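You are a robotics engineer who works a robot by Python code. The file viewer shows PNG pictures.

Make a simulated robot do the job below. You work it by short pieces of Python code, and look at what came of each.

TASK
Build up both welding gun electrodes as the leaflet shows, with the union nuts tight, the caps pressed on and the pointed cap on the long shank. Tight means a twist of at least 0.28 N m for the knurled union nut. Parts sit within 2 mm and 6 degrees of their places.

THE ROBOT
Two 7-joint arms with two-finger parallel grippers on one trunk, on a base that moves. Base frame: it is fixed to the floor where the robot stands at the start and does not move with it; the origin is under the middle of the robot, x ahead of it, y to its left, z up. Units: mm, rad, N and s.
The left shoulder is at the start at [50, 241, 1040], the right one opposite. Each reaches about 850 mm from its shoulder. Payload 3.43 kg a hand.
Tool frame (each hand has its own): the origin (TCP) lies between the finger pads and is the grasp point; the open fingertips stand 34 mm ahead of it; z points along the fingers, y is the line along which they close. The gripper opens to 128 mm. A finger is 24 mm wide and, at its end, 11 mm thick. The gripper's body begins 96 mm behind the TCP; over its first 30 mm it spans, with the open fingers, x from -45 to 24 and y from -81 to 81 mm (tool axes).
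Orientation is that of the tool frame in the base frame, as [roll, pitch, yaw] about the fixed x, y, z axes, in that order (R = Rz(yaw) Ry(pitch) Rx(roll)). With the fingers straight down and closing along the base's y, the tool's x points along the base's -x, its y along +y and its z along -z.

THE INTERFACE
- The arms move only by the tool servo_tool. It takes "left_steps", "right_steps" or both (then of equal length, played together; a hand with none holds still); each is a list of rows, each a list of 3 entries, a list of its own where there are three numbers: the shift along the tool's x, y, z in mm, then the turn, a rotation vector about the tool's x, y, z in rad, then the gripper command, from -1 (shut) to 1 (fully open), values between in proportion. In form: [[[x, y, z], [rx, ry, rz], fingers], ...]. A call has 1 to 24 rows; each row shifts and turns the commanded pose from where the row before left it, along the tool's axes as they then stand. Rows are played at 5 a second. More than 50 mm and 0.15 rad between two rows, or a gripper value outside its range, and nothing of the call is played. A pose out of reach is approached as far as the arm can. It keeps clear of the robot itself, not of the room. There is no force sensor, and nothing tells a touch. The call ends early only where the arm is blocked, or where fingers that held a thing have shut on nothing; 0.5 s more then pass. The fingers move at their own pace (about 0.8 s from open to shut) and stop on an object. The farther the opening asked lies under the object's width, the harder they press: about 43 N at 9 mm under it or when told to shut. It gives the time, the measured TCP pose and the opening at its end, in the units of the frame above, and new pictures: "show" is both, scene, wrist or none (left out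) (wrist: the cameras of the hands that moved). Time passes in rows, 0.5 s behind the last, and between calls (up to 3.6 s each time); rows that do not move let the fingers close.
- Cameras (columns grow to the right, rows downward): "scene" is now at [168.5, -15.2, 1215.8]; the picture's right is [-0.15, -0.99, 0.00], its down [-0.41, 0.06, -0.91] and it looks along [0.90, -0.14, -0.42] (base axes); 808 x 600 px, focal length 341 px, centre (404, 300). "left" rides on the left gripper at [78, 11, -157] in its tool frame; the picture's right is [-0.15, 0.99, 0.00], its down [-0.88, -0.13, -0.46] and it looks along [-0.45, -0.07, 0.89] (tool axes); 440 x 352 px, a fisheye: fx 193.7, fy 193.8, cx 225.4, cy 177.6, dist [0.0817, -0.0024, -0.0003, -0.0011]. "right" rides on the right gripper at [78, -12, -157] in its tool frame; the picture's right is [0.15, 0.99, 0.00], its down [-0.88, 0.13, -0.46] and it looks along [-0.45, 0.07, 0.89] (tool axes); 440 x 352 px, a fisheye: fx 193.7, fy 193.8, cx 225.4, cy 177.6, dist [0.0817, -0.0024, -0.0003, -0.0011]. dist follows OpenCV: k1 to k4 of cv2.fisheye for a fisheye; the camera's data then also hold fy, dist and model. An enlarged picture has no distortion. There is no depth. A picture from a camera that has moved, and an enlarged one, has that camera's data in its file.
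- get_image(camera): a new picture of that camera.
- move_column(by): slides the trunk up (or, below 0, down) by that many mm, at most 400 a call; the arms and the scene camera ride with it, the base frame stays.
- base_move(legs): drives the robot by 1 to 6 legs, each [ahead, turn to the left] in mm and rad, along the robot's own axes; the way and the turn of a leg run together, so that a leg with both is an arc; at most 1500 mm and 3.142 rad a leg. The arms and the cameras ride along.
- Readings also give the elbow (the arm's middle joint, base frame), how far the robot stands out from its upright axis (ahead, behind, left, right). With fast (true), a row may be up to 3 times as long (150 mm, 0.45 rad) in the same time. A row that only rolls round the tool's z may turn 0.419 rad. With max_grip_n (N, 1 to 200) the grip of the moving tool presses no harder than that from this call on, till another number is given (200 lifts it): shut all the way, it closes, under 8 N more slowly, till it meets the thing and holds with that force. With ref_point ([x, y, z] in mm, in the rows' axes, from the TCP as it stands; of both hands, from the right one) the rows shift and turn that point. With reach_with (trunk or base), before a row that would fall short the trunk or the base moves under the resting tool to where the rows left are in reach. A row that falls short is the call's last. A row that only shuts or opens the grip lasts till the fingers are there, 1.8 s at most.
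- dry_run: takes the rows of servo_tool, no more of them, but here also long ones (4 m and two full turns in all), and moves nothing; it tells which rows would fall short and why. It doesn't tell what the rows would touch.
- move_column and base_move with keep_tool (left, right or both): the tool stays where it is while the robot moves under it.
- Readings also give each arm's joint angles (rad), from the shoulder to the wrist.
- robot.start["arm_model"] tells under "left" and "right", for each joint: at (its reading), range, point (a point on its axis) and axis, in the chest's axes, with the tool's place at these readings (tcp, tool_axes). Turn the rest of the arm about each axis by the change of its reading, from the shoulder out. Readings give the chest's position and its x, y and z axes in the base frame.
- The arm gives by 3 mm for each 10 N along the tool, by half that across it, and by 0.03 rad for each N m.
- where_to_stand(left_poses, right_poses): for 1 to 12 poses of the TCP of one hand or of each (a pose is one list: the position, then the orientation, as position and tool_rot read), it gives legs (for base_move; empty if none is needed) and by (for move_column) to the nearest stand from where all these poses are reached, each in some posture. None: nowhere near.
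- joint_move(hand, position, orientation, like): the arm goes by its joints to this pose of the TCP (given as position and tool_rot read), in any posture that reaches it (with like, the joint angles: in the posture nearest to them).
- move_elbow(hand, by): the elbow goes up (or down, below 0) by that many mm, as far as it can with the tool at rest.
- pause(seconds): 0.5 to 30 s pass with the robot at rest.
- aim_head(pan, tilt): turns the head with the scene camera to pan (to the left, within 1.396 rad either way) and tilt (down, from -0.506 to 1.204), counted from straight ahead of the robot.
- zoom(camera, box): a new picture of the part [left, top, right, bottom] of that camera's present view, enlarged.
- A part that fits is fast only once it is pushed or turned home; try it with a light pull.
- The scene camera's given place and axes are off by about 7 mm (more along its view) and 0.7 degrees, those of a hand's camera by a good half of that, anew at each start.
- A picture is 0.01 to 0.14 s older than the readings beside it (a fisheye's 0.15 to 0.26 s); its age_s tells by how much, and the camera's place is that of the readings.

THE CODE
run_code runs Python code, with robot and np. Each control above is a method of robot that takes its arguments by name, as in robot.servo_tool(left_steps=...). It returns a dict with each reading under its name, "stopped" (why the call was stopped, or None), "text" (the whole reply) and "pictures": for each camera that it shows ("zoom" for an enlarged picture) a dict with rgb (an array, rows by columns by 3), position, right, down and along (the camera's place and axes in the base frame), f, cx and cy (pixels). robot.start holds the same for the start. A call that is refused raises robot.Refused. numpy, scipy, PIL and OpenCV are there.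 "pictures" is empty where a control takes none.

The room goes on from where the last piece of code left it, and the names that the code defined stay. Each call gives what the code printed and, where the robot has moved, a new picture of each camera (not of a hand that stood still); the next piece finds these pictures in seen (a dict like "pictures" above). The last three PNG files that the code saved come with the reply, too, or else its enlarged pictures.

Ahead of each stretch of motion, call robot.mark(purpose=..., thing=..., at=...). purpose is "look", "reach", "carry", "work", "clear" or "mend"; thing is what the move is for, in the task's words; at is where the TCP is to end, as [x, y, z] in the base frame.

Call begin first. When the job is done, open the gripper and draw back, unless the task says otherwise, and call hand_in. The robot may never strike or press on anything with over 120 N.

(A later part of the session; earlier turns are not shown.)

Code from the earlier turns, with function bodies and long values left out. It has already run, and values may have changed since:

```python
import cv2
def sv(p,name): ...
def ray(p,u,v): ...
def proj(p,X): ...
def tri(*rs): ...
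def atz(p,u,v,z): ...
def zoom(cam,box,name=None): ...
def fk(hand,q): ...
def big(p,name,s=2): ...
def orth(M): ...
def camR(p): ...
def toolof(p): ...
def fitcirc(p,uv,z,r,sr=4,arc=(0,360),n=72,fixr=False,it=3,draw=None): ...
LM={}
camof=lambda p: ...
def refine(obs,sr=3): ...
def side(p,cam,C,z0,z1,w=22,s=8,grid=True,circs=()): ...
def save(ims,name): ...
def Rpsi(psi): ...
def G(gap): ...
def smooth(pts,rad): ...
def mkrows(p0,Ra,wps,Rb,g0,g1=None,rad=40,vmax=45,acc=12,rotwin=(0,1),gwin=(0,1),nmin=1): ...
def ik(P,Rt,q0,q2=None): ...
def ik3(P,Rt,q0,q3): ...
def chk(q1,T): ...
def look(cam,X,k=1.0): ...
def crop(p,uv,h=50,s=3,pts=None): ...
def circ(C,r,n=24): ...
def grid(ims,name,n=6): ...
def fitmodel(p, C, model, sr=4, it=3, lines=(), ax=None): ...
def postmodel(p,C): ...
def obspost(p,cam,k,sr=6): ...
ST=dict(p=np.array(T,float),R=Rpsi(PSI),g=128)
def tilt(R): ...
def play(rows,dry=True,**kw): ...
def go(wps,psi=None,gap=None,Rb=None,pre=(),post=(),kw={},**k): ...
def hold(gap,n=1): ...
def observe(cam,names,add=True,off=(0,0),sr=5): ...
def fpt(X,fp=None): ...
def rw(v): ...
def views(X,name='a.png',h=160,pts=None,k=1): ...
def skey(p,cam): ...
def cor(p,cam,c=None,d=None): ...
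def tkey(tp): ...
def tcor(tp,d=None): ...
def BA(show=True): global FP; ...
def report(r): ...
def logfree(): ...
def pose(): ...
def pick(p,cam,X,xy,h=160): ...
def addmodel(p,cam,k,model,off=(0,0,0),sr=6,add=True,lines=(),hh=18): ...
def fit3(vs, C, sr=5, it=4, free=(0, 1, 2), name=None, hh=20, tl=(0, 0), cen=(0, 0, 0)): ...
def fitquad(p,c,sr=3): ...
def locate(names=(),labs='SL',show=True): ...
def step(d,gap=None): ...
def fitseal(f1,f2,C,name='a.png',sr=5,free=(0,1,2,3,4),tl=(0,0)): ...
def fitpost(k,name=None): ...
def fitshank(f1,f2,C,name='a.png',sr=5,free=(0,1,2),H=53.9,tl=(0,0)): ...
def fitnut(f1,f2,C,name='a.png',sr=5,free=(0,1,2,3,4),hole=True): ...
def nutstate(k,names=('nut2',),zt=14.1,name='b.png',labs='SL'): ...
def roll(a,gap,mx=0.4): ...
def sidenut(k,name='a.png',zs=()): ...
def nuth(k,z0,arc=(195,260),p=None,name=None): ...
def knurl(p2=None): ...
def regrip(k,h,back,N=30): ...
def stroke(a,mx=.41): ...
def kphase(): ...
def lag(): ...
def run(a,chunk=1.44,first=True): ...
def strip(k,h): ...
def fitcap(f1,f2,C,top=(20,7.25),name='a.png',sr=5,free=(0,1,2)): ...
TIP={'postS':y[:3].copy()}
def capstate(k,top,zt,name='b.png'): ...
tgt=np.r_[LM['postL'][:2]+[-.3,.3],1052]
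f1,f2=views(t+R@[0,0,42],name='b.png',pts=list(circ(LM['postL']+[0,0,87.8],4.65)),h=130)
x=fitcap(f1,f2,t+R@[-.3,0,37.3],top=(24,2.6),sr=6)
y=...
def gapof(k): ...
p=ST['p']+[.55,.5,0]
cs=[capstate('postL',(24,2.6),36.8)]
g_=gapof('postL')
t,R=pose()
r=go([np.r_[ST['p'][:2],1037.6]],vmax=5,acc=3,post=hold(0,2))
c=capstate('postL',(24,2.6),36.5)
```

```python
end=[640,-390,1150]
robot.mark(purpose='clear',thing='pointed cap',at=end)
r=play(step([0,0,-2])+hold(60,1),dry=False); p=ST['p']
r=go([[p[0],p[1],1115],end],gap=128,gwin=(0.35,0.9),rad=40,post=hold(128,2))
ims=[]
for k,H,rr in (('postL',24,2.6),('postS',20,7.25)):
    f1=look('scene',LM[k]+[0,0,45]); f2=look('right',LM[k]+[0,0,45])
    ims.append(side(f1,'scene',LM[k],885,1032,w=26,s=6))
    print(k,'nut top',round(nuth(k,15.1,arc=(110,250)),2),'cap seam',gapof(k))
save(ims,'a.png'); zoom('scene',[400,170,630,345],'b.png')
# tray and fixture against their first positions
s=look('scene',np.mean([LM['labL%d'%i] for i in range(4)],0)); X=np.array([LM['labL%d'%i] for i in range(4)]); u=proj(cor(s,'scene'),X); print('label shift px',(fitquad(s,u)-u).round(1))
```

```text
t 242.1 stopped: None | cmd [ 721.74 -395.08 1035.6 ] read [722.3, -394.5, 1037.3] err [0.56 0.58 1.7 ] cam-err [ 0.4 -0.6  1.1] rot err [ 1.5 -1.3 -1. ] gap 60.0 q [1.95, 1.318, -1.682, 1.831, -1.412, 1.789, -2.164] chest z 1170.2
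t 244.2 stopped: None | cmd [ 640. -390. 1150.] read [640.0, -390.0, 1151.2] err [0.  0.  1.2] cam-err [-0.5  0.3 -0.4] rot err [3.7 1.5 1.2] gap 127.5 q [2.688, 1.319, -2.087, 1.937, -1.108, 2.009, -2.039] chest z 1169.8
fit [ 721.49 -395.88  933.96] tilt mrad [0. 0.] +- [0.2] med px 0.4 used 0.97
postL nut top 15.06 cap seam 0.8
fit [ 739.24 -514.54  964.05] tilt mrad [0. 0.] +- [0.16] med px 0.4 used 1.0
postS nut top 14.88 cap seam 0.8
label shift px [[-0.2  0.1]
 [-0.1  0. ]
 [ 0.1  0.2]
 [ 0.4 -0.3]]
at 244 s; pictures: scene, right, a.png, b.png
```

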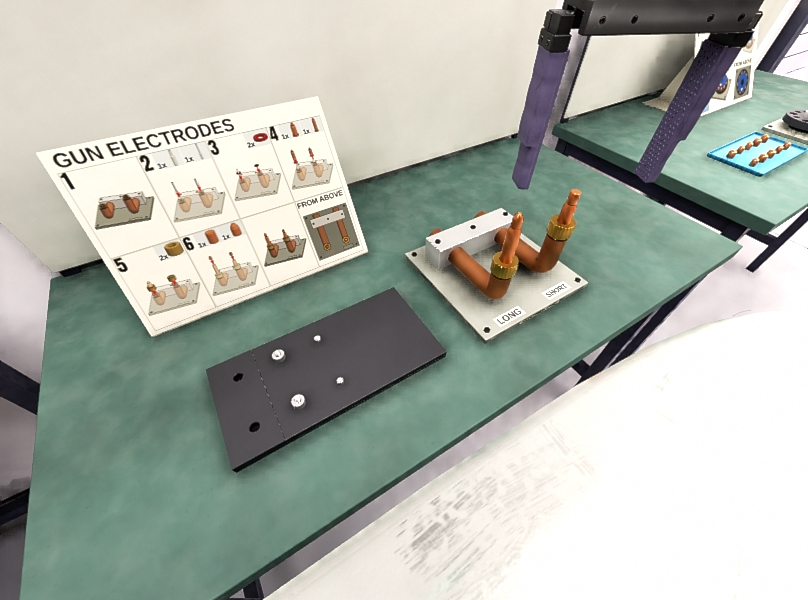

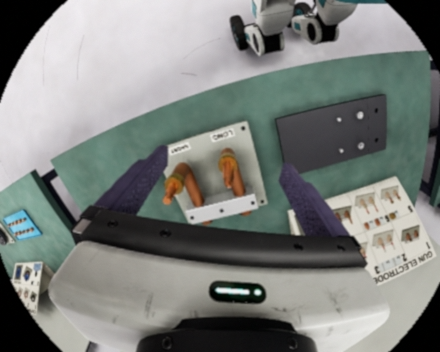

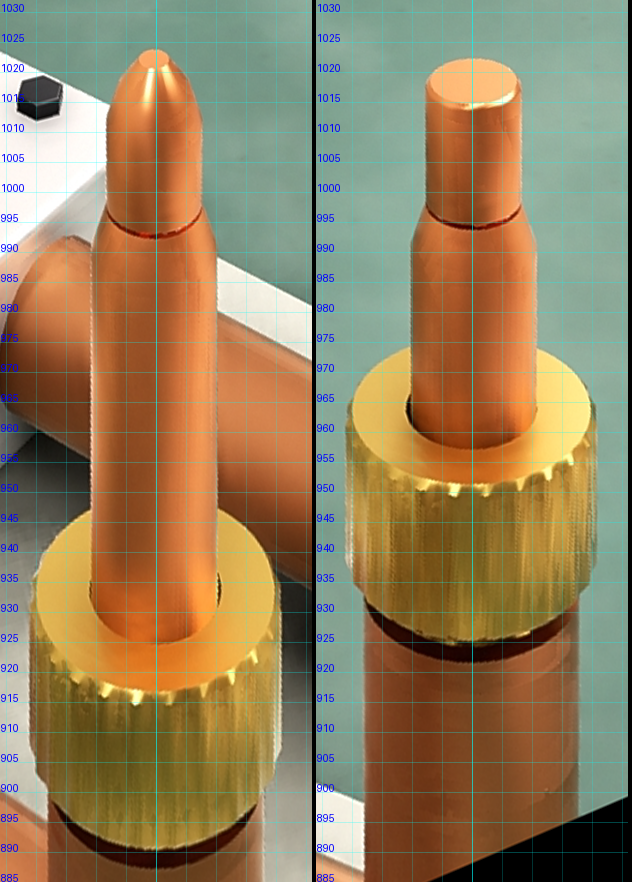

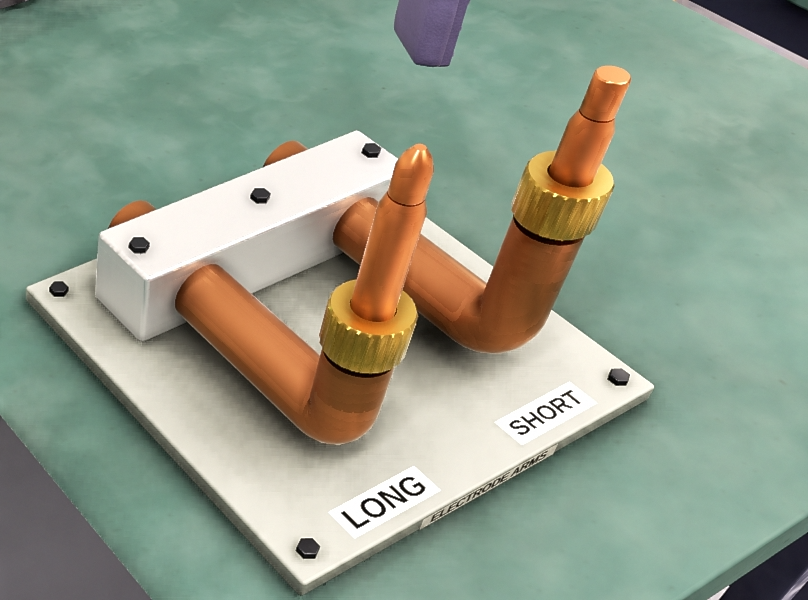

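Request:
hand_in()

```text
Handed in.
```

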